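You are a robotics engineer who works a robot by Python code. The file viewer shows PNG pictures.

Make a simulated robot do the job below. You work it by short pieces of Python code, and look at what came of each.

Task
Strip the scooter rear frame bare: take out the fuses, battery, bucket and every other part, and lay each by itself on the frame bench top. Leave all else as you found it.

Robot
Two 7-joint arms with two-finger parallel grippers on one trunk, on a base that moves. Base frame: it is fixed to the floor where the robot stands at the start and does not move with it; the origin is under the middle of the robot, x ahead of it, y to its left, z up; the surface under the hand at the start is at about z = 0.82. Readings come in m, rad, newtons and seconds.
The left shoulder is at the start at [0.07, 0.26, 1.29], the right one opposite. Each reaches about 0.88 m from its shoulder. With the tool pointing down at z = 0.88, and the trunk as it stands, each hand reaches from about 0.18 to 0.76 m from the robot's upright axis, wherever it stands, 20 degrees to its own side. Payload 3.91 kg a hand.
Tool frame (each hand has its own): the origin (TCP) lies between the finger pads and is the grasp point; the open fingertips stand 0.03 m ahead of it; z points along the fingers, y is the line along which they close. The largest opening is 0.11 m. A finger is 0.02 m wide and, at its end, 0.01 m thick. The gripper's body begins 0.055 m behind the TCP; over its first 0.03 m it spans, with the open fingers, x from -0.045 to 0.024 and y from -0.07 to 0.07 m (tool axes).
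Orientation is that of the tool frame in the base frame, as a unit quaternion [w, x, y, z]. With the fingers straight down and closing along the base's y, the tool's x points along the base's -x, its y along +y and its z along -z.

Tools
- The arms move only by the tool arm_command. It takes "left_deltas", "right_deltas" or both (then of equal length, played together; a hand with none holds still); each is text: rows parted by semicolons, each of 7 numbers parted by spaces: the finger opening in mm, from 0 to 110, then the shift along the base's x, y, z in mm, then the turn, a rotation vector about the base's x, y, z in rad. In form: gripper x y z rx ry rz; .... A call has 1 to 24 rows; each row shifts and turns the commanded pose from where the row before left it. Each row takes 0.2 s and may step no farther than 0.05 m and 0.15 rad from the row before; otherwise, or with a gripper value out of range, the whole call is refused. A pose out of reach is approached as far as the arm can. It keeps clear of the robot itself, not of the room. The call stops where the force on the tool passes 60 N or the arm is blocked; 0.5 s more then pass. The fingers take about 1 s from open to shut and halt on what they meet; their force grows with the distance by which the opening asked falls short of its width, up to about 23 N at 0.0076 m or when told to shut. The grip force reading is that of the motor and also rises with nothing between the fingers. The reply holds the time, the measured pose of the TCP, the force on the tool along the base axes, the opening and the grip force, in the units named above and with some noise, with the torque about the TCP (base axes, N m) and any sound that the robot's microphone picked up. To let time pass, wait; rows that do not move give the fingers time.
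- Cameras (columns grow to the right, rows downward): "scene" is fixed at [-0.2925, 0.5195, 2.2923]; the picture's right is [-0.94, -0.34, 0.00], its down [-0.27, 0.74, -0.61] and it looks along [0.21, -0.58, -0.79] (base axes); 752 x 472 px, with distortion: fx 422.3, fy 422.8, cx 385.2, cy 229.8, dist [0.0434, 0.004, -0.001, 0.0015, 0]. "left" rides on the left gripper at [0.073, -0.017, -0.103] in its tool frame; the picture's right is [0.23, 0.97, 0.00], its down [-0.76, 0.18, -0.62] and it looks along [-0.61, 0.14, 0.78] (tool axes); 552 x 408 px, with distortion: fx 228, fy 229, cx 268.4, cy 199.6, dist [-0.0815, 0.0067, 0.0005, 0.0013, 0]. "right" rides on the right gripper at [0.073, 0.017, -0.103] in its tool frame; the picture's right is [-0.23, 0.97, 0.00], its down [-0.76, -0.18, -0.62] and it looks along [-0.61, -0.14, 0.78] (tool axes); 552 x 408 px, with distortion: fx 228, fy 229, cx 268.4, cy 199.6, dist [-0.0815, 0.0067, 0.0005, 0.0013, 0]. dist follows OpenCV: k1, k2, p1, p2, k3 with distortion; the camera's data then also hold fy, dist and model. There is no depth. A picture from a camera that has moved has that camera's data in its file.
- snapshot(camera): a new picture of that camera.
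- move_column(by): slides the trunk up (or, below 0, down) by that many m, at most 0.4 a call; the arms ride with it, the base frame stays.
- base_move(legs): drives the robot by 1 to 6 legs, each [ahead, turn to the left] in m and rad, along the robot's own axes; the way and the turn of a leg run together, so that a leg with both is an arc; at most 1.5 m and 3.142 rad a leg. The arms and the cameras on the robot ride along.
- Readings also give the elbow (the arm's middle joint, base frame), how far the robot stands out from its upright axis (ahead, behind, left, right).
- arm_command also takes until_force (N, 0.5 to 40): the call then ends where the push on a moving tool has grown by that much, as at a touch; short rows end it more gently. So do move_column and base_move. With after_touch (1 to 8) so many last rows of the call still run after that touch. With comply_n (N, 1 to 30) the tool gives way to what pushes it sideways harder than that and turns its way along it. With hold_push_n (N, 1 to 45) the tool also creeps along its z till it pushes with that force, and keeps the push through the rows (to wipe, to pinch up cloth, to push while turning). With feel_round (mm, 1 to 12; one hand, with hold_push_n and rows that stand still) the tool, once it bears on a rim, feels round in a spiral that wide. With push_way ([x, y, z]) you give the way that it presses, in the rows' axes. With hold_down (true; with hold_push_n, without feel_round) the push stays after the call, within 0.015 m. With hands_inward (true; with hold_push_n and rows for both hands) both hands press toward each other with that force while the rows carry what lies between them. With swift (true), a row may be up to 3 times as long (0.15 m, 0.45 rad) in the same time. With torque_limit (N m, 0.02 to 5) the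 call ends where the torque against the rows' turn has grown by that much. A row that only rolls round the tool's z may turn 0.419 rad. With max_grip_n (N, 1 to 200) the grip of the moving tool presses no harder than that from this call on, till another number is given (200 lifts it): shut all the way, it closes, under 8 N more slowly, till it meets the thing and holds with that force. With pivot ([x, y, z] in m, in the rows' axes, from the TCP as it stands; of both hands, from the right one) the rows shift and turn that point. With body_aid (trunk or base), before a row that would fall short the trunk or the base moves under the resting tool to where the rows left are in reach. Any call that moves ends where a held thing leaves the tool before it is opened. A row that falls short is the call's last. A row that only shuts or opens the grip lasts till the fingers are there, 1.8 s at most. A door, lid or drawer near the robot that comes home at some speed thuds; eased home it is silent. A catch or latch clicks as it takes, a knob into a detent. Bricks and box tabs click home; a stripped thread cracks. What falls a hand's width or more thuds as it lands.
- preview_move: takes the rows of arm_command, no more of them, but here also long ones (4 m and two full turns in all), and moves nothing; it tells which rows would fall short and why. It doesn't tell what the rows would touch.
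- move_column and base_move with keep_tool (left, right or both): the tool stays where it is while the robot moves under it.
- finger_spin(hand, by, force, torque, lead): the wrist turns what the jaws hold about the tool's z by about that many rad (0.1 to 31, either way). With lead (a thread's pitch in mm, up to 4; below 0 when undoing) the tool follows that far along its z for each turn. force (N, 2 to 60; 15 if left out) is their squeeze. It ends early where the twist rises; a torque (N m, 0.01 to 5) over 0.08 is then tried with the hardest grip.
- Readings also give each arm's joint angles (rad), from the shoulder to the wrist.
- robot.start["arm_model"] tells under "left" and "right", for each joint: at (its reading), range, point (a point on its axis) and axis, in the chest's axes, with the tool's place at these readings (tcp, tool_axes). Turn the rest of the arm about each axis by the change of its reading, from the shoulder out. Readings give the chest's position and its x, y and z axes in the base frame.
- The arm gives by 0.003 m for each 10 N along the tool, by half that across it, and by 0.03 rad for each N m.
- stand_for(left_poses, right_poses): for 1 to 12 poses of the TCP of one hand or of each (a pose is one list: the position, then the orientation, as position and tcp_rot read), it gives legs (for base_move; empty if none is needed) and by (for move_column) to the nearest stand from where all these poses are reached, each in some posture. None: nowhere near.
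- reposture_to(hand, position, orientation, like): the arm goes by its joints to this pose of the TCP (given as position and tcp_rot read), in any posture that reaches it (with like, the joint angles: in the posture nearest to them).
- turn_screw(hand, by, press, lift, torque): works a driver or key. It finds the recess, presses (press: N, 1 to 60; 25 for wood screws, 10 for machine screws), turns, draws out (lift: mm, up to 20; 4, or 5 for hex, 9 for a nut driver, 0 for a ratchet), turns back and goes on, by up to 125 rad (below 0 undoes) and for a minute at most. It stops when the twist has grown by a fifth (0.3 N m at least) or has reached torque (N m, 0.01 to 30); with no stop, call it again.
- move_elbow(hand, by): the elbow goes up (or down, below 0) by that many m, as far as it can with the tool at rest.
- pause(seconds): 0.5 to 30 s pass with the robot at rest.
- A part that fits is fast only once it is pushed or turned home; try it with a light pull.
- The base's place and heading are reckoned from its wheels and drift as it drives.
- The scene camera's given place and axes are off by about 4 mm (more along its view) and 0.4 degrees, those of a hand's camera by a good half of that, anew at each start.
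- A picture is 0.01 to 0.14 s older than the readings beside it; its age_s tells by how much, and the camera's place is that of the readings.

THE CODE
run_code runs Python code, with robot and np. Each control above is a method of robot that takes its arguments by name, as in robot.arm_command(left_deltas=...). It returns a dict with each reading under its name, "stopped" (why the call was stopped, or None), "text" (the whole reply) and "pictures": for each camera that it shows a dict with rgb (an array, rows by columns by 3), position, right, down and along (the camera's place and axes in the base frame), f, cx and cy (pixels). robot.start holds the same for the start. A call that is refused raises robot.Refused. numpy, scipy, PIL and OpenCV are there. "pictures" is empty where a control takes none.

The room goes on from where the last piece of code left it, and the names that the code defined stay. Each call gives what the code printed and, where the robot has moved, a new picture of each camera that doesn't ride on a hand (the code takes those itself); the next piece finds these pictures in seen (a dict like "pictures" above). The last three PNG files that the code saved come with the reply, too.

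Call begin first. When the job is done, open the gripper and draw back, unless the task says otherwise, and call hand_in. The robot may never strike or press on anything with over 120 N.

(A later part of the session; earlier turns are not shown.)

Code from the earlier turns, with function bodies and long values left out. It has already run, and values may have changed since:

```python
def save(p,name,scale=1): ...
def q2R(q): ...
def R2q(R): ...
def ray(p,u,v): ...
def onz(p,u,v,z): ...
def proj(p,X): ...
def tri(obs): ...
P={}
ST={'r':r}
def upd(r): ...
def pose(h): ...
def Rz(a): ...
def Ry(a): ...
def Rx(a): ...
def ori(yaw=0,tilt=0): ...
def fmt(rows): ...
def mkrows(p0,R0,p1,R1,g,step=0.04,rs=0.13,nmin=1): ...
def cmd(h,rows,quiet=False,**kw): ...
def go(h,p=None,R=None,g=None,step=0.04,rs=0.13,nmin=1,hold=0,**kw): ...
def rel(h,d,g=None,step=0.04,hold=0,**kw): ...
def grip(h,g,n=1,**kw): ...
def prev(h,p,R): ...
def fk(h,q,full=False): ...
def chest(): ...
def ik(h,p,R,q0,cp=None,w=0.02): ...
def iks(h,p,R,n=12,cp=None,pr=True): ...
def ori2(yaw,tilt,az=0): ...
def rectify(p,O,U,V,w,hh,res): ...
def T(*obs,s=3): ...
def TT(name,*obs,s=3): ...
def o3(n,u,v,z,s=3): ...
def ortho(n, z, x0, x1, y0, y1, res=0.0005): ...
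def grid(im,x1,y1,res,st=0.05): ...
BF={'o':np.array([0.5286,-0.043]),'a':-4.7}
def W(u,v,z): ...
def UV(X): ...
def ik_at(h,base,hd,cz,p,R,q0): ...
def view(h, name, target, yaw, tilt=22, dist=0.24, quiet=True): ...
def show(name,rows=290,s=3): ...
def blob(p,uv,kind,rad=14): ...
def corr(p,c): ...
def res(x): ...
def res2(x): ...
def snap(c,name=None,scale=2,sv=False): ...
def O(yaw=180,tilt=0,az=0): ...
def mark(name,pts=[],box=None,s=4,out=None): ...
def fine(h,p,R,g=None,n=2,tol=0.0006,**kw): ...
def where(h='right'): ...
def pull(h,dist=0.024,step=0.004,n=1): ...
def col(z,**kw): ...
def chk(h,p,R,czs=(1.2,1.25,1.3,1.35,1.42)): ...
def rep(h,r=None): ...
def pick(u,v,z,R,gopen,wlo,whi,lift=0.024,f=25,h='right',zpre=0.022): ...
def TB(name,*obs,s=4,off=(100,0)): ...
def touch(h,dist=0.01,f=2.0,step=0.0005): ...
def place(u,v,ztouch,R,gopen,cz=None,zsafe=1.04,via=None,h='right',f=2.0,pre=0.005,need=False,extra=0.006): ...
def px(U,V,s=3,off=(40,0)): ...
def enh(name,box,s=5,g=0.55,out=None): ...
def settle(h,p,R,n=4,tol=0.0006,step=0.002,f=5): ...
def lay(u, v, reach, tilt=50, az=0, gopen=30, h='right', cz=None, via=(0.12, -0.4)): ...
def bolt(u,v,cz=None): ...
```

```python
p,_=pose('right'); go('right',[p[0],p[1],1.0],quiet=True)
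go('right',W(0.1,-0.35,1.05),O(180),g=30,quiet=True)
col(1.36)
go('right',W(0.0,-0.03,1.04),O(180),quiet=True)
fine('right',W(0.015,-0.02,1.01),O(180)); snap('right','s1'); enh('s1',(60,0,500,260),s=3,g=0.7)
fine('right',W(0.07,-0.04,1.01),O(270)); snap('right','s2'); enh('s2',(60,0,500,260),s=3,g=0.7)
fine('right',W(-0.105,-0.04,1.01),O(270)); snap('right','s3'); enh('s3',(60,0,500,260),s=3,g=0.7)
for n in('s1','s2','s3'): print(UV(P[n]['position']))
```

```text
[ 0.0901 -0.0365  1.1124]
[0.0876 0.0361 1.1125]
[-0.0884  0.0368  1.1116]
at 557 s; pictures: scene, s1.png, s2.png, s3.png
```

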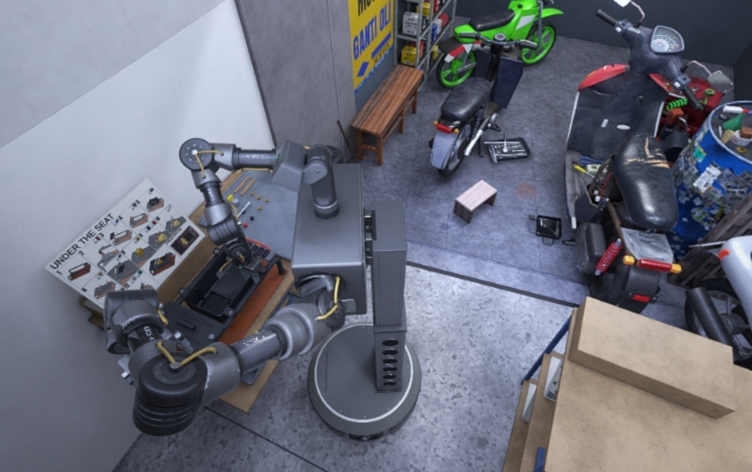

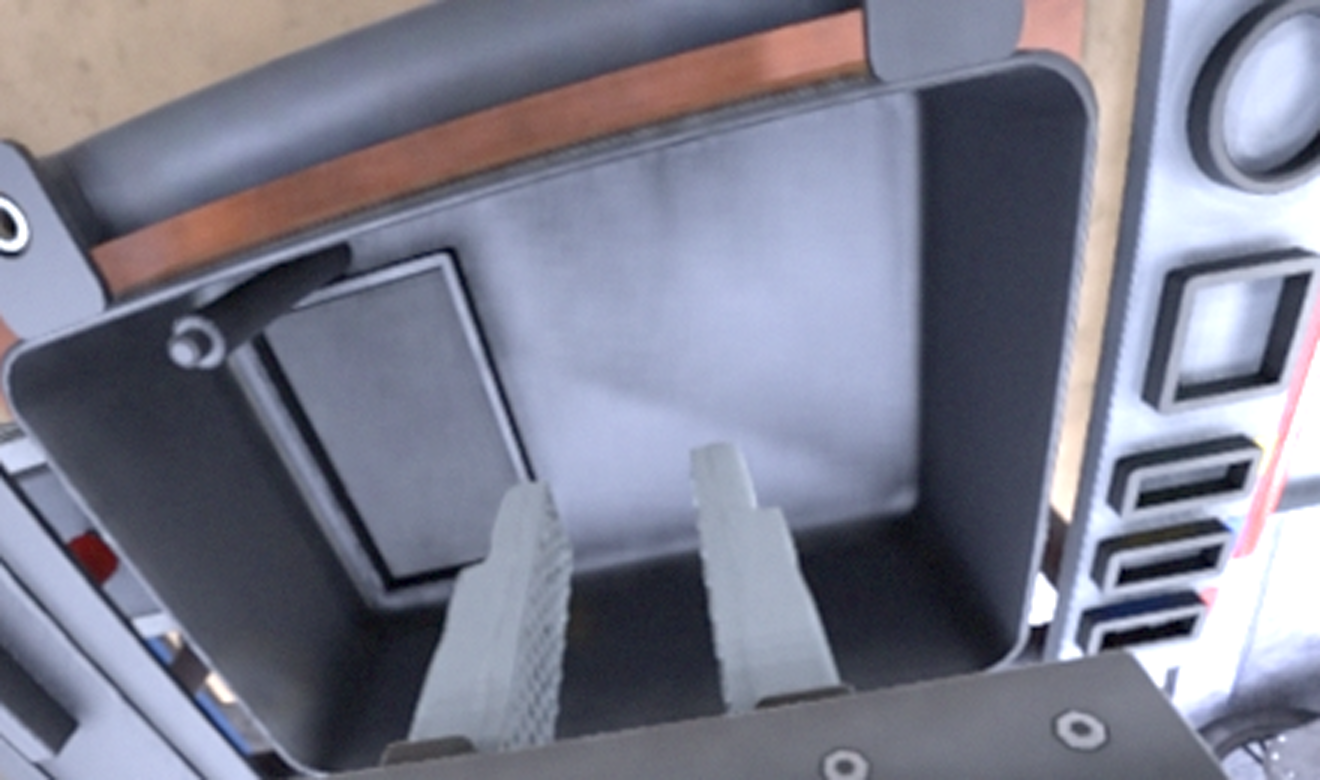

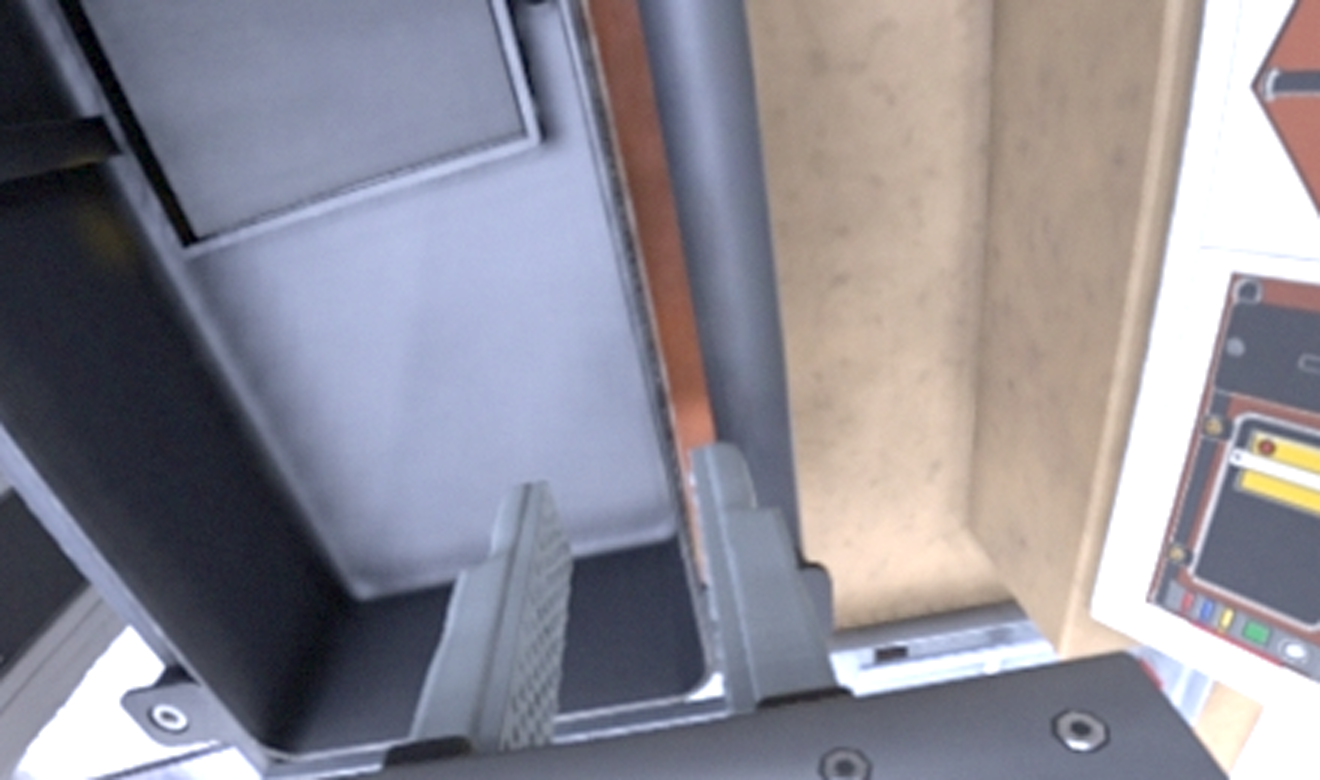

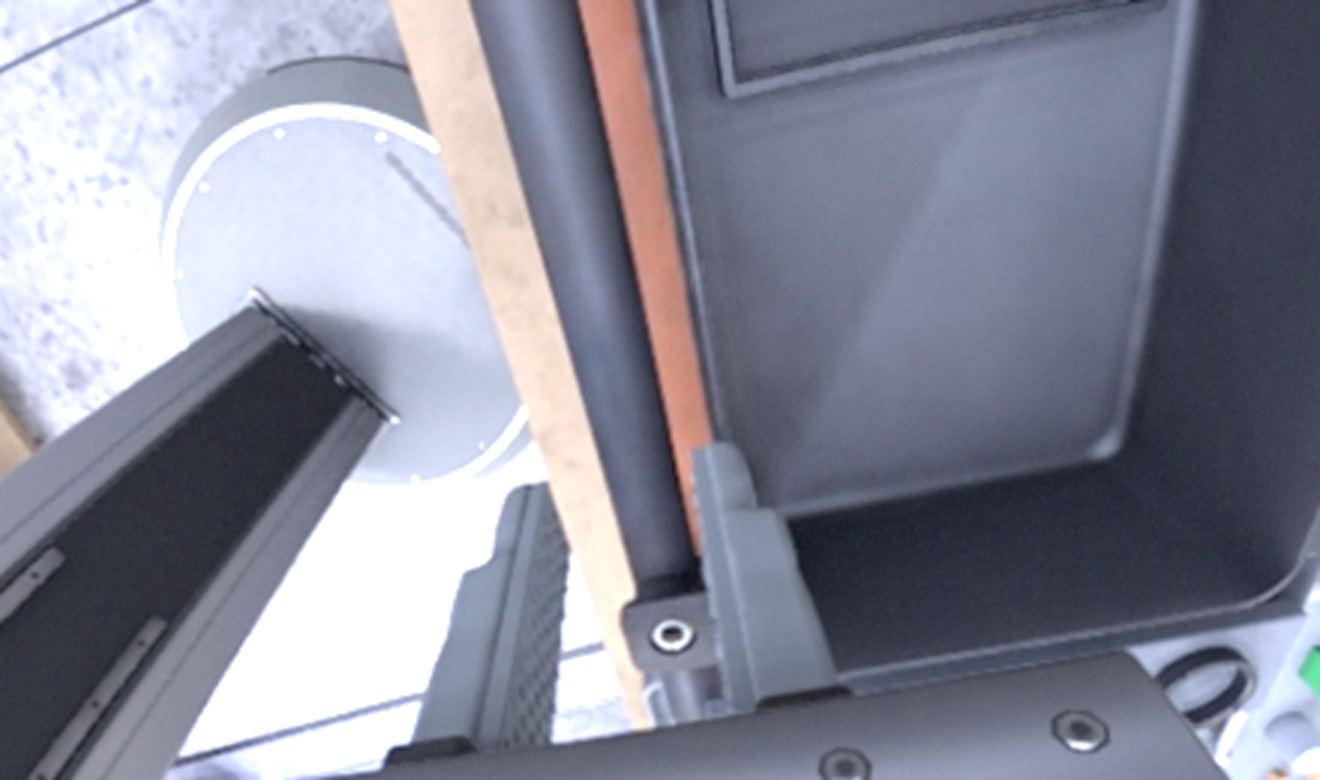

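```python
def oz(n,U,V,z,s=3,off=(60,0)): return np.round(UV(onz(P[n],*px(U,V,s,off),z)),4)
print('far: inner rim',oz('s2',608,200,0.96),'outer',oz('s2',629,200,0.96),'rail in',oz('s2',672,200,0.935),'rail out',oz('s2',769,200,0.935))
print('near: rail out',oz('s3',522,200,0.935),'rail in',oz('s3',621,200,0.935),'wall out',oz('s3',670,200,0.96),'wall in',oz('s3',681,200,0.96))
print('s1 rail',oz('s1',500,105,0.935),oz('s1',500,168,0.96),oz('s1',500,186,0.96))
print('tab holes',oz('s3',672,634,0.962))
# rail height from an oblique view
for z in (0.93,0.935,0.94,0.945):
    print(z,oz('s2',140,620,z),oz('s2',100,620,z))
```

```text
far: inner rim [0.0796 0.0173 0.96  ] outer [0.0836 0.0163 0.96  ] rail in [0.0926 0.0107 0.935 ] rail out [0.1146 0.0057 0.935 ]
near: rail out [-0.1161  0.0194  0.935 ] rail in [-0.0939  0.0141  0.935 ] wall out [-0.0837  0.0152  0.96  ] wall in [-0.0816  0.0147  0.96  ]
s1 rail [ 0.0929 -0.0091  0.935 ] [ 0.0824 -0.0097  0.96  ] [ 0.0794 -0.0087  0.96  ]
tab holes [-0.1039 -0.0946  0.962 ]
0.93 [-0.1208 -0.0725  0.93  ] [-0.1366 -0.0688  0.93  ]
0.935 [-0.1151 -0.0695  0.935 ] [-0.1305 -0.0659  0.935 ]
0.94 [-0.1094 -0.0666  0.94  ] [-0.1243 -0.063   0.94  ]
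0.945 [-0.1037 -0.0636  0.945 ] [-0.1182 -0.0601  0.945 ]
at 557 s; pictures: none, as the robot has not moved
```

```python
RB=lambda: Rz(BF['a'])
def bucket_pose(edge_uvz,yaw,theta):
    # edge: low rim edge (pad end) centre; yaw: turn from its seat in the frame; theta: tip angle
    Rb=RB()@Rz(yaw)@Rx(-theta)
    o=W(*edge_uvz)-Rb@np.array([0,0.127,0]); return o,Rb
def grasp_in_bucket(side,gb,phi,dz=0.008):
    z=np.array([0,np.sin(np.radians(phi)),-np.cos(np.radians(phi))]); x=-np.array([0,np.cos(np.radians(phi)),np.sin(np.radians(phi))]); y=np.cross(z,x)
    return np.array([side*0.0815,gb,-dz]),np.stack([x,y,z],1)
def tool_for(o,Rb,G): return o+Rb@G[0],Rb@G[1]
c,C=chest()
for yaw,edge in ((90,(0.0,-0.54)),(135,(-0.02,-0.52)),(180,(-0.03,-0.50))):
  for side in(-1,1):
    for cz in(1.3,1.42):
      G=grasp_in_bucket(side,-0.02,30)
      q=np.array([1.4,1.2,-2.1,1.7,-0.9,0,-0.6]); line=[]
      for th in (0,30,60,90,110,135):
        z=0.85+max(0,0.095*np.cos(np.radians(th)))
        o,Rb=bucket_pose((*edge,z),yaw,th); p,R=tool_for(o,Rb,G)
        q,e,m,el=ik('right',p,R,q,cp=[c[0],c[1],cz]); line.append('%d:e%.2f m%.2f'%(th,e,m))
      print(yaw,side,cz,' '.join(line),np.round(q,2),np.round(UV(el),2))
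```

```text
90 -1 1.3 0:e0.12 m0.00 30:e0.00 m0.49 60:e0.00 m0.47 90:e0.00 m0.05 110:e0.26 m0.00 135:e1.17 m0.00 [ 1.77  2.57 -2.57  1.81  0.51  0.56 -2.07] [-0.45 -0.67  1.21]
90 -1 1.42 0:e0.20 m0.00 30:e0.00 m0.43 60:e0.00 m0.65 90:e0.00 m0.10 110:e0.00 m0.10 135:e0.00 m0.42 [-0.73  0.23  0.32  1.2   0.88  0.98 -2.05] [-0.44 -0.52  1.13]
90 1 1.3 0:e0.00 m0.10 30:e0.00 m0.09 60:e0.00 m0.14 90:e0.28 m0.00 110:e0.92 m0.00 135:e1.82 m0.00 [ 0.69  1.66 -2.57  2.36  1.47  0.01 -2.28] [-0.14 -0.68  1.3 ]
90 1 1.42 0:e0.00 m0.15 30:e0.00 m0.36 60:e0.00 m0.35 90:e0.00 m0.34 110:e0.00 m0.28 135:e0.00 m0.41 [-0.74  0.16 -0.06  1.52  0.98  0.79 -2.42] [-0.47 -0.49  1.12]
135 -1 1.3 0:e0.00 m0.11 30:e0.00 m0.06 60:e0.00 m0.50 90:e0.00 m0.44 110:e0.32 m0.00 135:e1.38 m0.00 [ 0.78  1.76 -2.57  1.64  1.47  0.44 -1.64] [-0.17 -0.69  1.32]
135 -1 1.42 0:e0.00 m0.20 30:e0.00 m0.37 60:e0.00 m0.67 90:e0.00 m0.34 110:e0.00 m0.29 135:e0.00 m0.11 [-0.39  0.68  0.23  0.37  0.11  1.9  -2.29] [-0.25 -0.59  1.14]
135 1 1.3 0:e0.00 m0.18 30:e0.00 m0.13 60:e0.07 m0.00 90:e0.00 m0.17 110:e0.39 m0.00 135:e1.37 m0.00 [ 0.51  1.64 -2.57  1.99  1.47  0.62 -2.19] [-0.14 -0.68  1.3 ]
135 1 1.42 0:e0.00 m0.25 30:e0.00 m0.33 60:e0.00 m0.20 90:e0.00 m0.30 110:e0.00 m0.18 135:e0.00 m0.38 [-0.77  0.41  0.12  1.06  0.85  1.57 -1.9 ] [-0.41 -0.57  1.15]
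180 -1 1.3 0:e0.00 m0.08 30:e0.00 m0.14 60:e0.00 m0.43 90:e0.00 m0.77 110:e0.00 m0.44 135:e0.18 m0.00 [-0.34  1.08 -0.16  0.73  0.    2.01 -2.22] [-0.17 -0.64  1.12]
180 -1 1.42 0:e0.00 m0.20 30:e0.00 m0.34 60:e0.00 m0.59 90:e0.00 m0.70 110:e0.00 m0.33 135:e0.61 m0.00 [-0.07  0.95 -0.56  0.39  0.    2.01 -2.4 ] [-0.14 -0.59  1.18]
180 1 1.3 0:e0.09 m0.00 30:e0.57 m0.00 60:e0.01 m0.00 90:e0.00 m0.52 110:e0.14 m0.00 135:e1.20 m0.00 [ 0.72  1.62 -2.57  1.51  1.47  1.18 -1.89] [-0.13 -0.68  1.28]
180 1 1.42 0:e0.00 m0.08 30:e0.00 m0.02 60:e0.00 m0.22 90:e0.00 m0.52 110:e0.00 m0.39 135:e0.33 m0.00 [-0.51  0.96 -0.47  0.71  0.    2.01 -2.7 ] [-0.23 -0.64  1.21]
at 557 s; pictures: none, as the robot has not moved
```

```python
go('right',W(-0.083,0.0,1.03),O(180),g=16,quiet=True)
go('right',W(-0.083,0.008,1.02),O(90),quiet=True)
fine('right',W(-0.0826,0.008,0.998),O(90)); where()
settle('right',W(-0.0826,0.008,0.985),O(90),step=0.001,tol=0.001,f=3)
grip('right',5,n=2)
r=rel('right',[0,0,-0.009],step=0.0005,until_force=3)
snap('right','a'); enh('a',(100,0,460,260),s=3,g=0.8)
```

```text
right uv [-0.0826  0.0072  0.9967] F [0.0, -0.1, -1.0] T [0.02, 0.03, -0.02] w 0.0155 gf 0.0 q [ 1.61  0.08 -1.98  1.93 -1.17 -0.09  2.29] stop None
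right uv [-0.0823  0.0077  0.9857] F [0.8, -0.6, 0.1] T [0.01, 0.02, 0.0] w 0.0155 gf 0.1 q [ 1.59  0.08 -2.    1.92 -1.16 -0.13  2.28] stop None
right uv [-0.0824  0.0077  0.986 ] F [0.14, 0.13, 0.07] T [0.01, -0.02, 0.04] w 0.0055 gf 0.3 q [ 1.59  0.08 -2.    1.92 -1.16 -0.13  2.28] stop None
right uv [-0.0839  0.0082  0.9837] F [0.7, -0.7, 0.3] T [-0.01, -0.05, 0.0] w 0.0055 gf 0.7 q [ 1.58  0.08 -2.    1.91 -1.16 -0.13  2.28] stop stopped in row 5 (right hand): the force on the tool changed by as much as was asked; the commanded pose now lies on the row's line, as far along as the tool got
at 570 s; pictures: scene, a.png
```

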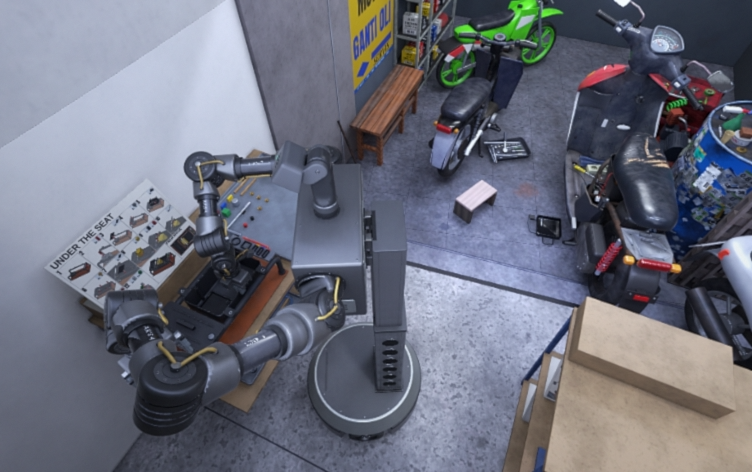

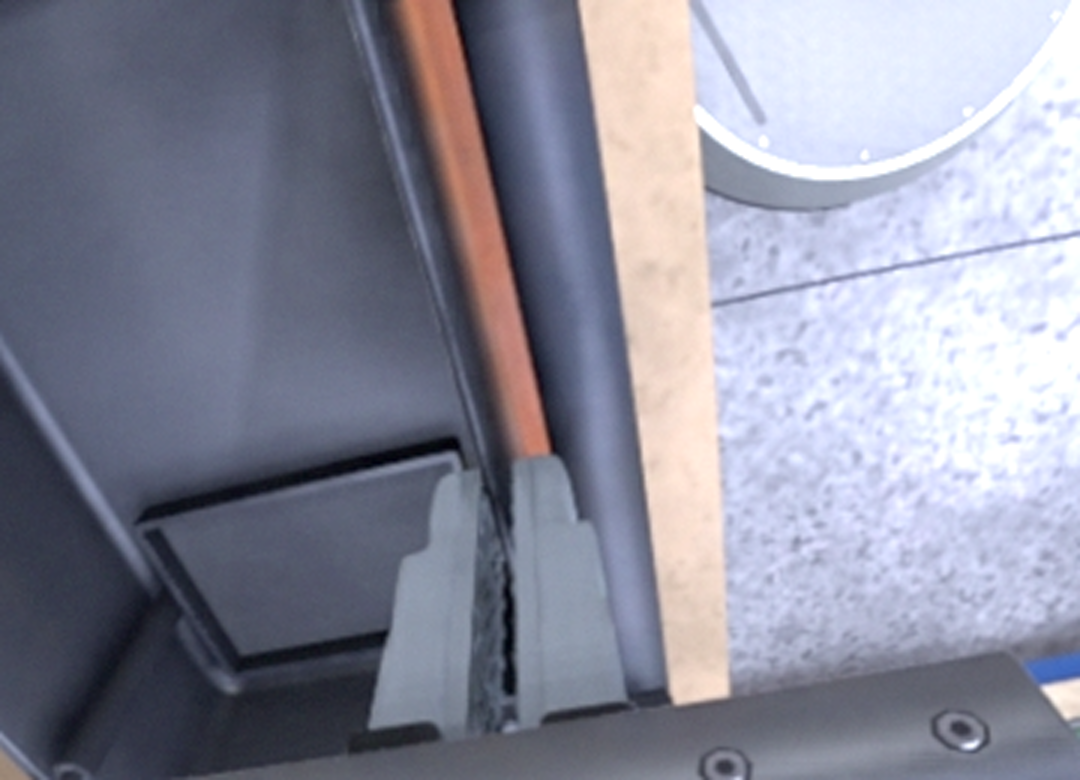

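```python
rel('right',[0.0015,0,0],hold=1)
r=rel('right',[0,0,-0.008],step=0.0005,until_force=6)
if not r['stopped']: r=rel('right',[0,0,-0.004],step=0.0004,until_force=5)
```

```text
right uv [-0.0814  0.0075  0.9844] F [0.0, -0.1, -1.2] T [-0.02, 0.01, -0.04] w 0.0054 gf 0.0 q [ 1.59  0.08 -2.    1.91 -1.16 -0.13  2.27] stop None
right uv [-0.0822  0.0079  0.9764] F [-0.4, -0.1, 0.2] T [0.01, -0.02, -0.01] w 0.0054 gf 0.0 q [ 1.57  0.08 -2.    1.9  -1.15 -0.14  2.26] stop None
right uv [-0.0817  0.0077  0.9715] F [0.3, -0.2, -0.2] T [-0.02, 0.02, 0.0] w 0.0054 gf 0.0 q [ 1.56  0.08 -2.01  1.89 -1.15 -0.14  2.26] stop None
at 576 s; pictures: scene
```

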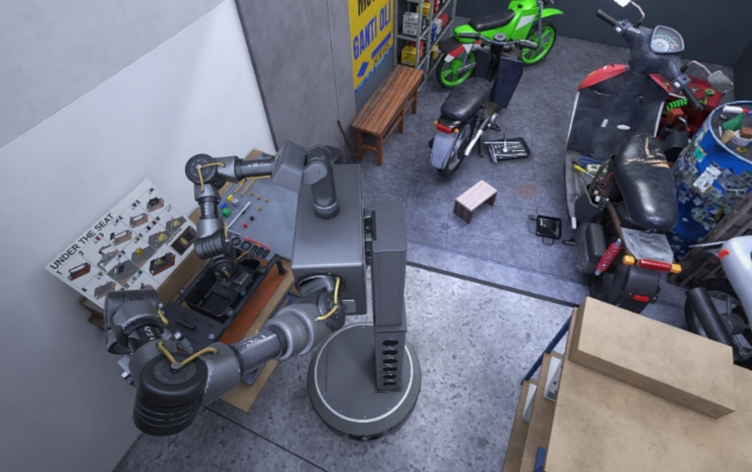

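```python
r=rel('right',[0,0,-0.008],step=0.0004,until_force=5)
r=grip('right',0)
r=rel('right',[0,0,0.008],step=0.001,until_force=25,hold=3)
snap('right','a'); enh('a',(40,0,520,260),s=2,g=0.8)
```

```text
right uv [-0.0811  0.0077  0.9702] F [0.8, -0.9, -0.1] T [-0.05, -0.02, 0.0] w 0.0052 gf 0.0 q [ 1.56  0.08 -2.01  1.88 -1.15 -0.15  2.25] stop stopped in row 11 (right hand): the force on the tool changed by as much as was asked; the commanded pose now lies on the row's line, as far along as the tool got
right uv [-0.0814  0.0076  0.9702] F [0.81, 0.01, 0.55] T [0.05, 0.03, 0.04] w 0.0028 gf 22.7 q [ 1.56  0.08 -2.01  1.88 -1.15 -0.15  2.26] stop None
right uv [-0.081   0.0078  0.9774] F [-0.12, 0.01, -5.99] T [0.01, 0.47, 0.03] w 0.0028 gf 22.8 q [ 1.57  0.09 -2.    1.89 -1.15 -0.13  2.26] stop None
at 582 s; pictures: scene, a.png
```

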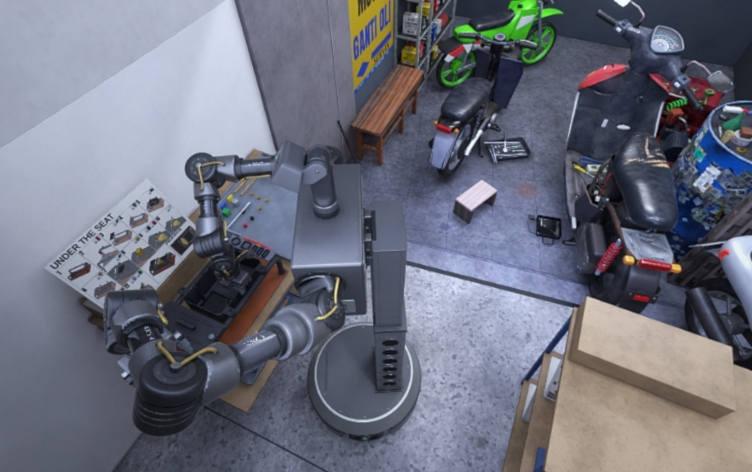

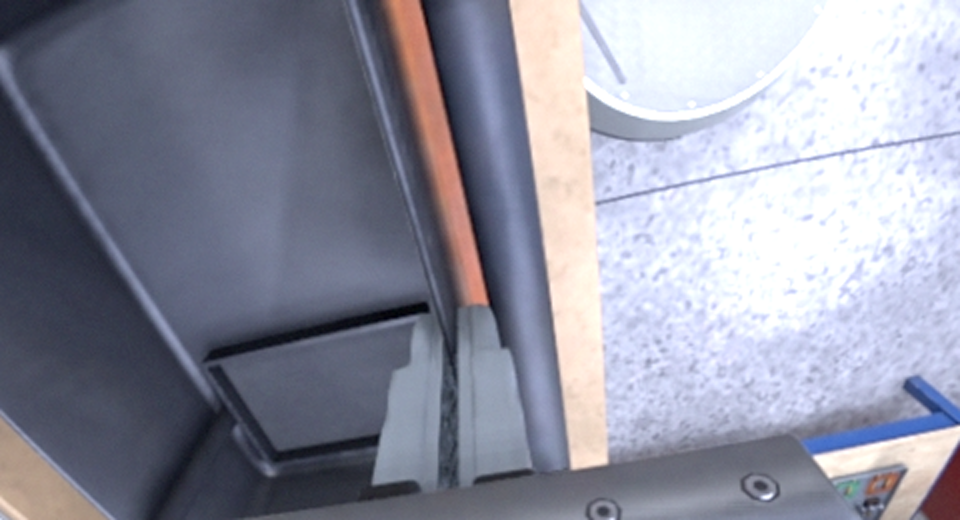

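```python
r=rel('right',[0,0,0.04],step=0.002,until_force=6); assert not r['stopped']
r=rel('right',[0,0,0.06],step=0.003,until_force=6); assert not r['stopped']
r=rel('right',[0,0,0.025],step=0.004,hold=3)
snap('right','a'); enh('a',(40,0,520,260),s=2,g=0.8)
save(seen['scene']['rgb'][170:390,120:340],'sc0.png',3)
p=snap('scene'); save(p['rgb'][170:390,120:340],'sc.png',4)
```

```text
right uv [-0.0817  0.009   1.0186] F [-0.7, -0.1, -6.3] T [0.02, 0.46, -0.02] w 0.0028 gf 23.1 q [ 1.64  0.09 -1.94  1.96 -1.2  -0.06  2.32] stop None
right uv [-0.0815  0.0077  1.077 ] F [0.6, 0.2, -6.3] T [0.04, 0.49, -0.01] w 0.0028 gf 23.0 q [ 1.8   0.1  -1.91  2.03 -1.18  0.07  2.39] stop None
right uv [-0.0814  0.0074  1.1025] F [-0.02, -0.15, -5.67] T [0.03, 0.47, -0.03] w 0.0028 gf 22.9 q [ 1.86  0.11 -1.87  2.05 -1.2   0.13  2.4 ] stop None
at 594 s; pictures: scene, a.png, sc0.png, sc.png
```

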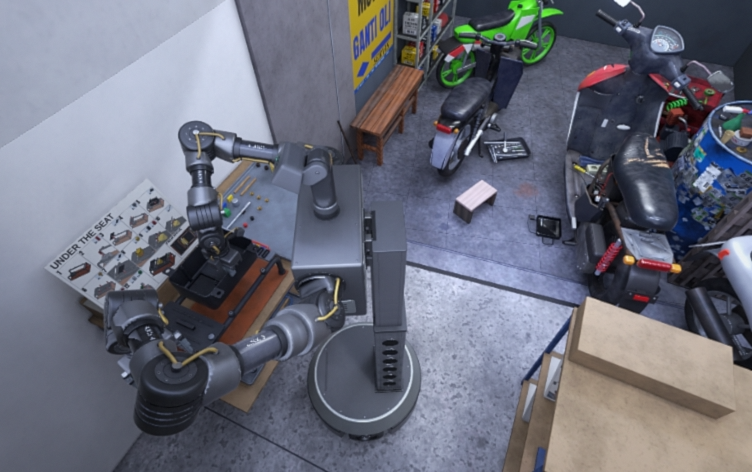

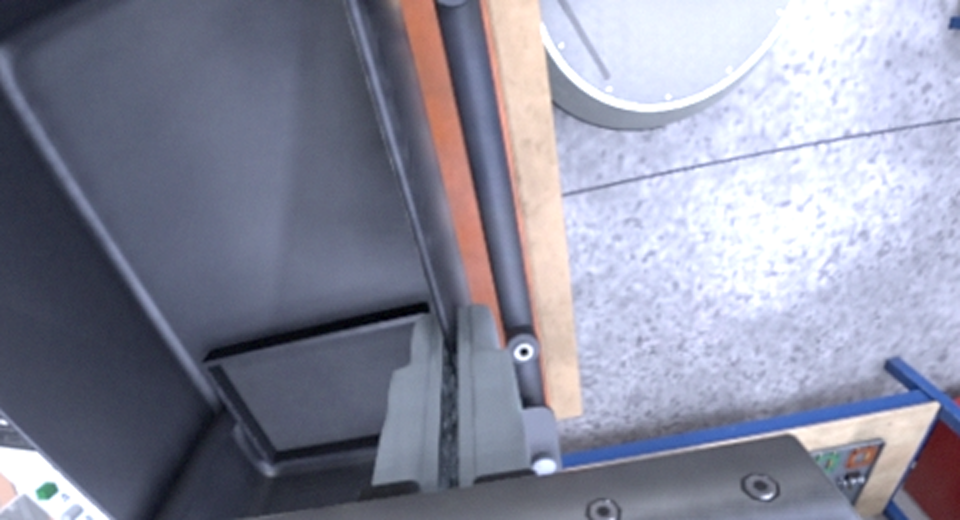

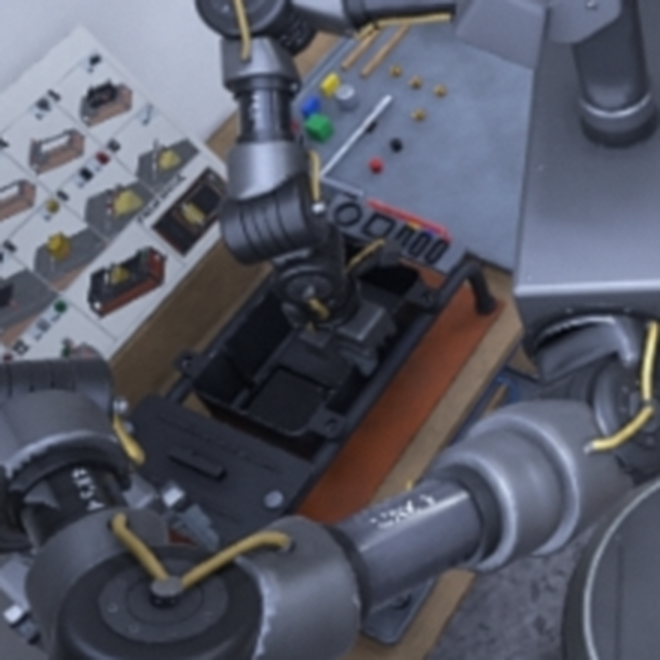

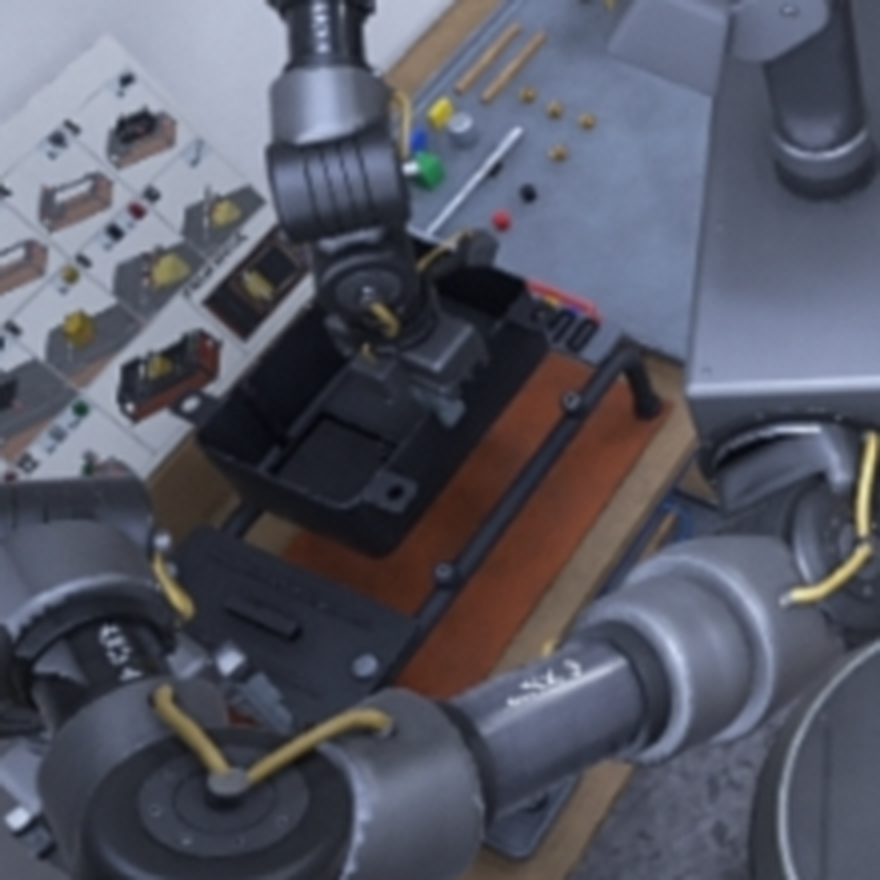

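```python
r=upd(robot.move_column(by=0.05,keep_tool='right')); where()
r=go('right',W(-0.01,-0.2,1.10),O(120),step=0.01,rs=0.04); assert not r['stopped']
r=go('right',W(0.02,-0.45,1.09),O(180),step=0.01,rs=0.04); assert not r['stopped']
r=go('right',W(-0.002,-0.45,0.97),O(180),step=0.008,rs=0.04,hold=3); assert not r['stopped']
snap('right','a'); enh('a',(0,0,552,260),s=2,g=0.9)
p=snap('scene'); save(p['rgb'][140:340,160:360],'sc.png',4)
```

```text
right uv [-0.082   0.0084  1.1028] F [-0.5, 0.0, -6.2] T [0.02, 0.43, -0.01] w 0.0028 gf 22.9 q [ 1.76  0.09 -1.95  2.01 -1.17  0.02  2.37] stop None
right uv [-0.0103 -0.2011  1.1018] F [1.1, -0.2, -5.0] T [-0.22, 0.41, 0.0] w 0.0028 gf 23.0 q [ 1.82  0.7  -2.12  2.36 -1.17 -0.14  1.55] stop None
right uv [ 0.02   -0.4497  1.0891] F [1.1, 0.1, -6.1] T [-0.5, -0.03, -0.03] w 0.0028 gf 23.0 q [ 1.93  1.56 -2.16  2.26 -1.39 -0.14 -0.4 ] stop None
right uv [-0.0034 -0.4511  0.9716] F [0.06, -0.16, -6.25] T [-0.48, -0.02, -0.01] w 0.0028 gf 22.8 q [ 1.65  1.42 -2.42  2.11 -0.87 -0.35 -0.55] stop None
at 612 s; pictures: scene, a.png, sc.png
```

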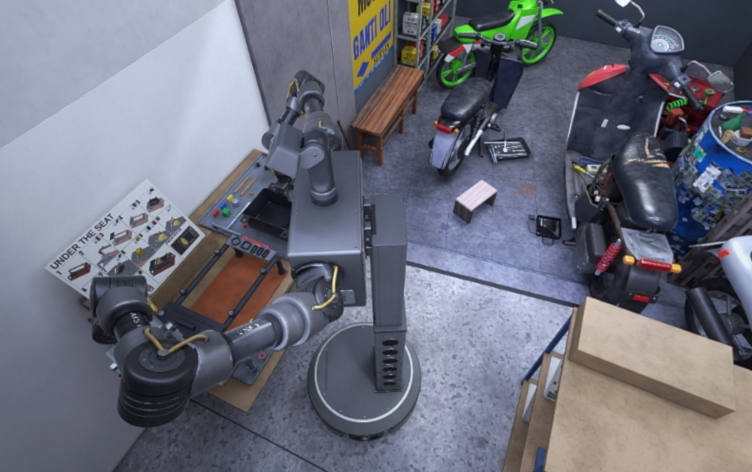

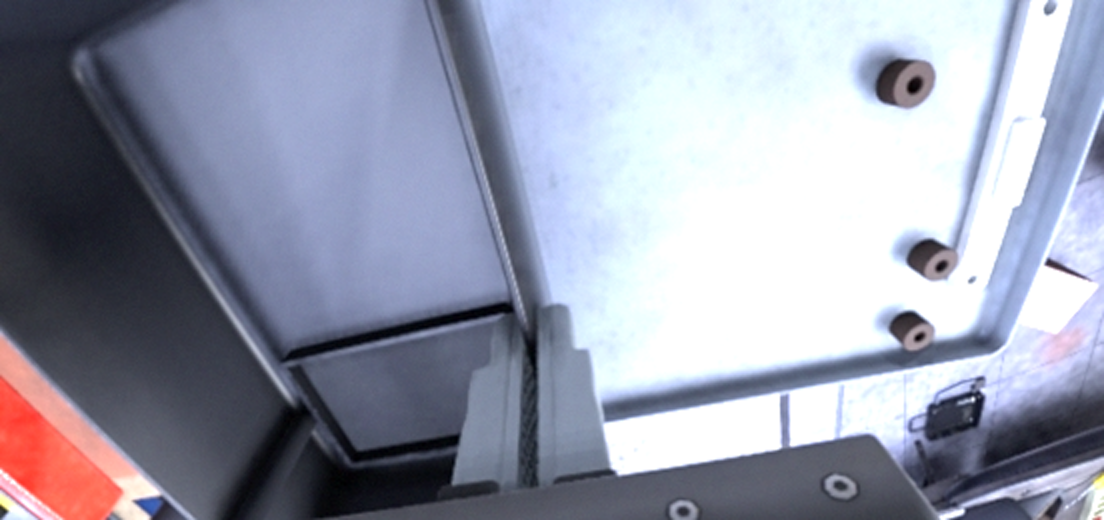

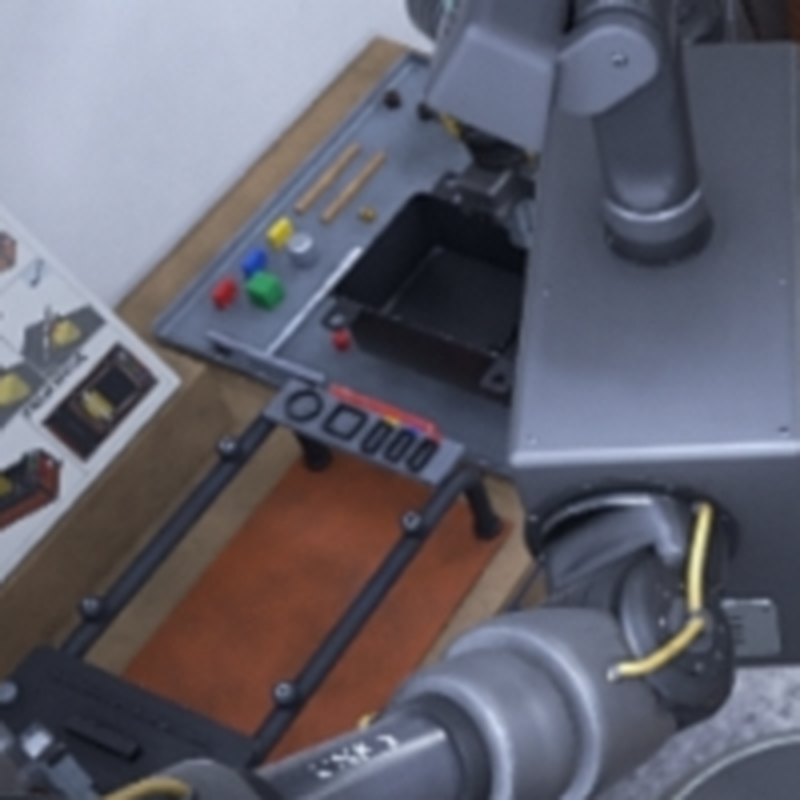

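```python
print('near rim top',oz('a',800,385,0.842,s=2,off=(0,0)),'foot',oz('a',800,362,0.8225,s=2,off=(0,0)))
print('bushes',oz('a',914,85,0.84,s=2,off=(0,0)),oz('a',940,265,0.84,s=2,off=(0,0)),oz('a',919,337,0.84,s=2,off=(0,0)))
r=go('right',W(0.0,-0.45,0.938),O(180),step=0.002,until_force=3,hold=1)
if not r['stopped']: r=rel('right',[0,0,-0.02],step=0.0005,until_force=4)
r=upd(robot.pause(seconds=0.5)); where()
```

```text
near rim top [-0.1335 -0.5948  0.842 ] foot [-0.1305 -0.603   0.8225]
bushes [ 0.0303 -0.6309  0.84  ] [-0.0646 -0.6675  0.84  ] [-0.113  -0.6681  0.84  ]
right uv [ 0.0015 -0.448   0.937 ] F [0.5, -0.1, -4.8] T [-0.49, 0.04, 0.0] w 0.0028 gf 23.1 q [ 1.36  1.38 -2.22  2.03 -0.78 -0.38 -0.6 ] stop None
right uv [-0.0006 -0.448   0.9276] F [-1.5, -0.5, -6.1] T [-0.34, 0.14, -0.01] w 0.0028 gf 23.3 q [ 1.32  1.36 -2.22  2.   -0.74 -0.38 -0.61] stop stopped in row 3 (right hand): the force on the tool changed by as much as was asked; the commanded pose now lies on the row's line, as far along as the tool got
right uv [-0.0006 -0.4479  0.9276] F [0.2, -0.45, -4.86] T [-0.32, 0.11, 0.04] w 0.0028 gf 23.1 q [ 1.32  1.36 -2.22  2.   -0.74 -0.38 -0.61] stop None
at 622 s; pictures: scene
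```

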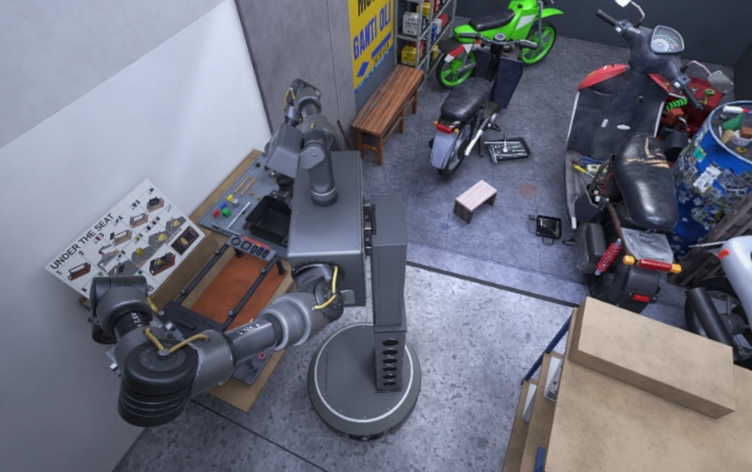

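```python
r=rel('right',[0,0,-0.002],step=0.0004,until_force=4)
grip('right',16,n=2)
rel('right',[0,0,0.04],step=0.008,quiet=True)
go('right',W(-0.02,-0.38,1.05),O(180,20),g=16,hold=2)
snap('right','a'); enh('a',(0,0,552,280),s=3,g=0.9)
```

```text
right uv [-0.0009 -0.4484  0.9272] F [0.2, 0.6, -3.5] T [-0.28, 0.15, 0.0] w 0.0028 gf 23.2 q [ 1.33  1.36 -2.24  2.   -0.73 -0.38 -0.61] stop stopped in row 4 (right hand): the force on the tool changed by as much as was asked; the commanded pose now lies on the row's line, as far along as the tool got
right uv [-0.0008 -0.4481  0.927 ] F [-0.06, 0.05, -0.82] T [0.03, -0.03, -0.04] w 0.0159 gf 0.0 q [ 1.33  1.35 -2.23  2.   -0.74 -0.39 -0.6 ] stop None
right uv [-0.0158 -0.3858  1.039 ] F [0.5, -0.7, -0.3] T [0.0, 0.01, 0.0] w 0.0159 gf 0.0 q [ 1.76  1.26 -2.51  2.5  -0.98 -0.86 -0.07] stop None
   >> right hand out of reach, approached as far as the arm can: row 3 (row 3: joint 3, 4 at its end (1 is at the shoulder); short by 0.011 m and 0.035 rad)
at 628 s; pictures: scene, a.png
```

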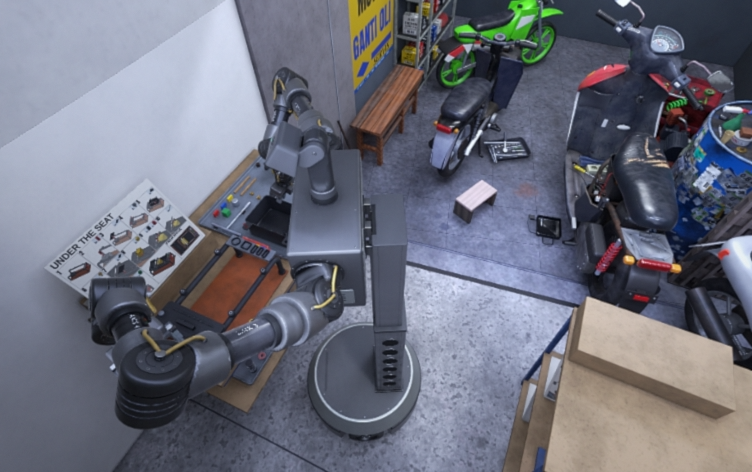

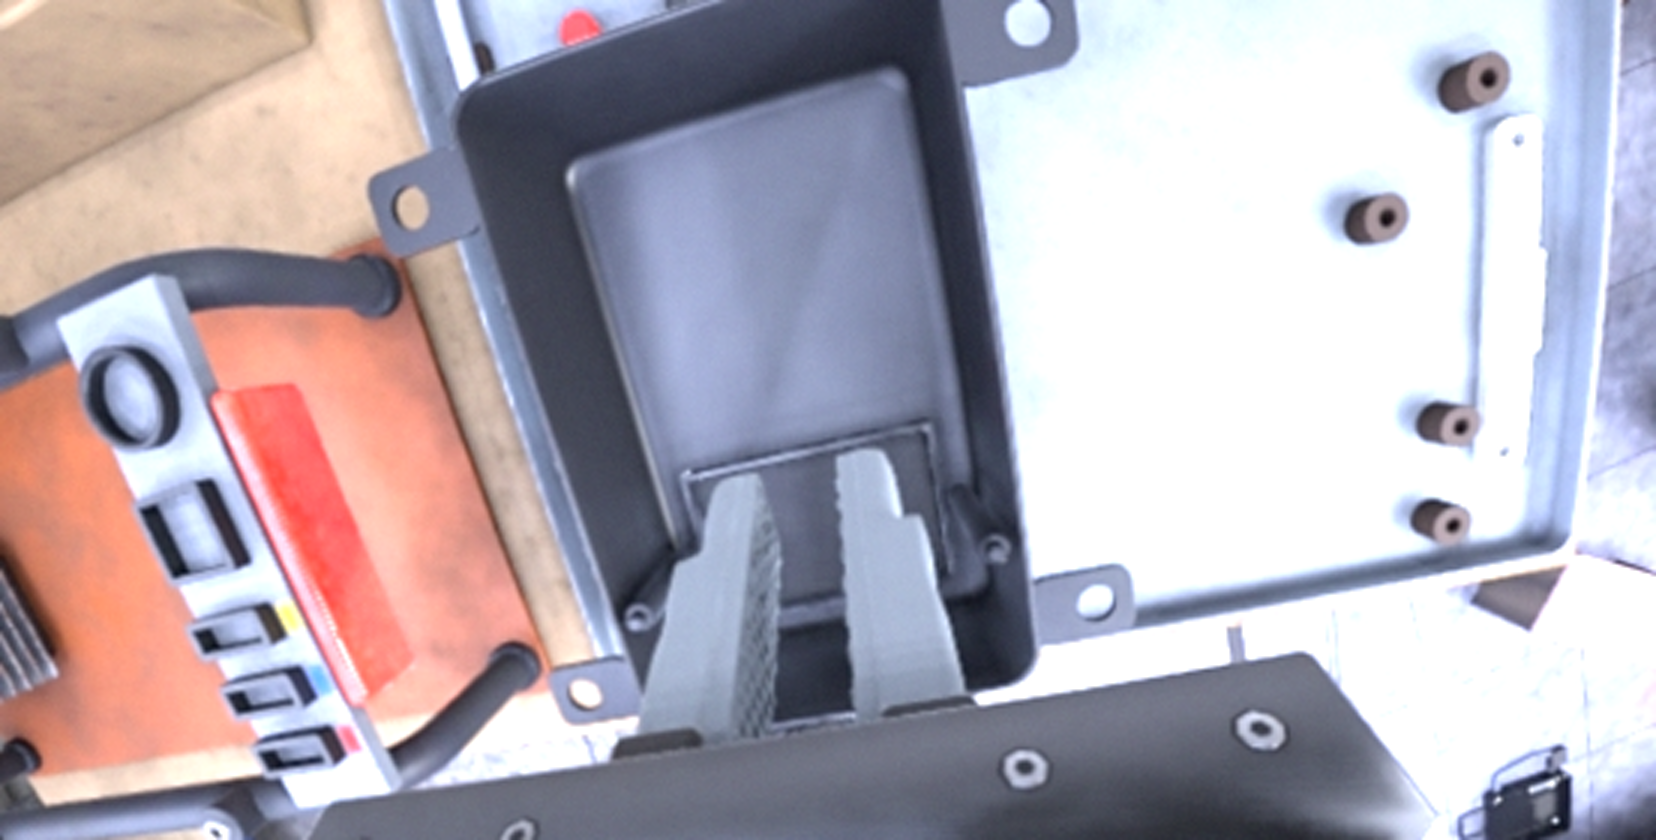

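```python
H=[oz('a',U,V,0.919,off=(0,0)) for U,V in ((411,207),(1029,22),(1096,602),(585,693))]
print(np.array(H),np.mean(H,0))
print(ST['r']['robot x, y, heading'],UV(list(chest()[0])))
c,C=chest()
G=grasp_in_bucket(-1,-0.005,30,0.012)
for hd in (-25,-15,-4.3,8):
  for cz in (1.2,1.3,1.4):
    q=np.array([1.6,0.8,-2.1,1.4,-1.0,0.5,-0.3]); line=[]
    for th,eu,ev in ((0,-0.12,-0.366),(0,-0.1,-0.54),(30,-0.1,-0.54),(60,-0.08,-0.54),(90,-0.05,-0.54),(110,-0.02,-0.54),(135,0.0,-0.54),(145,0.0,-0.54)):
        z=0.86+max(0,0.095*np.cos(np.radians(th)))
        o,Rb=bucket_pose((eu,ev,z),90,th); p,R=tool_for(o,Rb,G)
        q,e,m,el=ik_at('right',c,hd,cz,p,R,q); line.append('%d:%s'%(th,'m%.2f'%m if e<0.01 else 'X'))
    print(hd,cz,' '.join(line),np.round(q,2),np.round(UV(el),2))
```

```text
[[ 0.1011 -0.2653  0.919 ]
 [ 0.102  -0.4709  0.919 ]
 [-0.0845 -0.4722  0.919 ]
 [-0.0861 -0.2672  0.919 ]] [ 0.0081 -0.3689  0.919 ]
[0.0457, -0.1404, 0.401] [-0.4695 -0.1337  1.4099]
-25 1.2 0:X 0:X 30:m0.29 60:m0.42 90:m0.36 110:m0.35 135:m0.53 145:m0.62 [ 0.09  0.87 -0.83  1.85  0.81  0.3  -2.38] [-0.55 -0.67  0.94]
-25 1.3 0:X 0:X 30:m0.32 60:m0.49 90:m0.50 110:m0.56 135:m0.65 145:m0.62 [ 0.08  0.69 -0.84  1.49  0.85  0.55 -2.29] [-0.53 -0.63  1.  ]
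-25 1.4 0:X 0:X 30:m0.34 60:m0.60 90:m0.73 110:m0.80 135:m0.61 145:m0.59 [ 0.12  0.42 -0.72  0.95  0.87  0.92 -2.15] [-0.48 -0.55  1.05]
-15 1.2 0:m0.04 0:X 30:m0.25 60:m0.34 90:m0.23 110:m0.24 135:m0.44 145:m0.58 [-0.28  0.9  -0.48  1.94  0.84  0.34 -2.4 ] [-0.54 -0.68  0.96]
-15 1.3 0:m0.07 0:X 30:m0.30 60:m0.46 90:m0.39 110:m0.47 135:m0.61 145:m0.60 [-0.21  0.71 -0.54  1.58  0.86  0.59 -2.31] [-0.53 -0.63  1.  ]
-15 1.4 0:m0.00 0:X 30:m0.35 60:m0.63 90:m0.62 110:m0.71 135:m0.60 145:m0.59 [-0.09  0.47 -0.48  1.07  0.88  0.93 -2.17] [-0.48 -0.56  1.05]
-4.3 1.2 0:m0.13 0:X 30:m0.15 60:m0.18 90:m0.14 110:m0.16 135:m0.39 145:m0.48 [-0.67  0.78 -0.08  1.99  0.82  0.43 -2.39] [-0.54 -0.66  0.97]
-4.3 1.3 0:m0.20 0:m0.00 30:m0.23 60:m0.42 90:m0.30 110:m0.41 135:m0.58 145:m0.59 [-0.5   0.65 -0.22  1.63  0.87  0.66 -2.29] [-0.52 -0.62  1.02]
-4.3 1.4 0:m0.25 0:X 30:m0.34 60:m0.57 90:m0.55 110:m0.56 135:m0.58 145:m0.58 [-0.3   0.44 -0.2   1.13  0.88  0.99 -2.15] [-0.47 -0.55  1.06]
8 1.2 0:m0.13 0:X 30:X 60:m0.24 90:m0.09 110:m0.05 135:X 145:X [ 2.06  2.57 -2.57  2.02  0.41  0.53 -2.26] [-0.55 -0.64  1.03]
8 1.3 0:m0.23 0:m0.08 30:m0.06 60:m0.31 90:m0.27 110:X 135:X 145:X [ 0.89  1.61 -2.57  1.99  1.47  0.01 -2.01] [-0.28 -0.75  1.28]
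8 1.4 0:m0.28 0:m0.21 30:m0.32 60:m0.46 90:m0.39 110:m0.36 135:m0.52 145:m0.58 [-0.48  0.33  0.12  1.14  0.88  1.09 -2.09] [-0.45 -0.53  1.07]
at 628 s; pictures: none, as the robot has not moved
```

```python
fine('right',W(0.06,-0.36,1.08),O(180))
r=upd(robot.base_move(legs=[[0,float(np.radians(-4.3)-ST['r']['robot x, y, heading'][2])]])); print(r['robot x, y, heading'],r['stopped'],r['left_position'])
col(1.36)
fine('right',W(0.02,-0.45,1.07),O(180,15)); where()
snap('right','s1'); enh('s1',(0,0,552,280),s=3,g=0.9)
```

```text
[0.0466, -0.1416, -0.079] None [0.5249, 0.1478, 1.3196]
right uv [ 0.0192 -0.4511  1.0718] F [-1.5, 0.3, 0.1] T [-0.01, 0.0, 0.01] w 0.0159 gf 0.0 q [ 1.78  0.82 -2.02  2.1  -1.16 -0.28 -0.35] stop None
at 637 s; pictures: scene, s1.png
```

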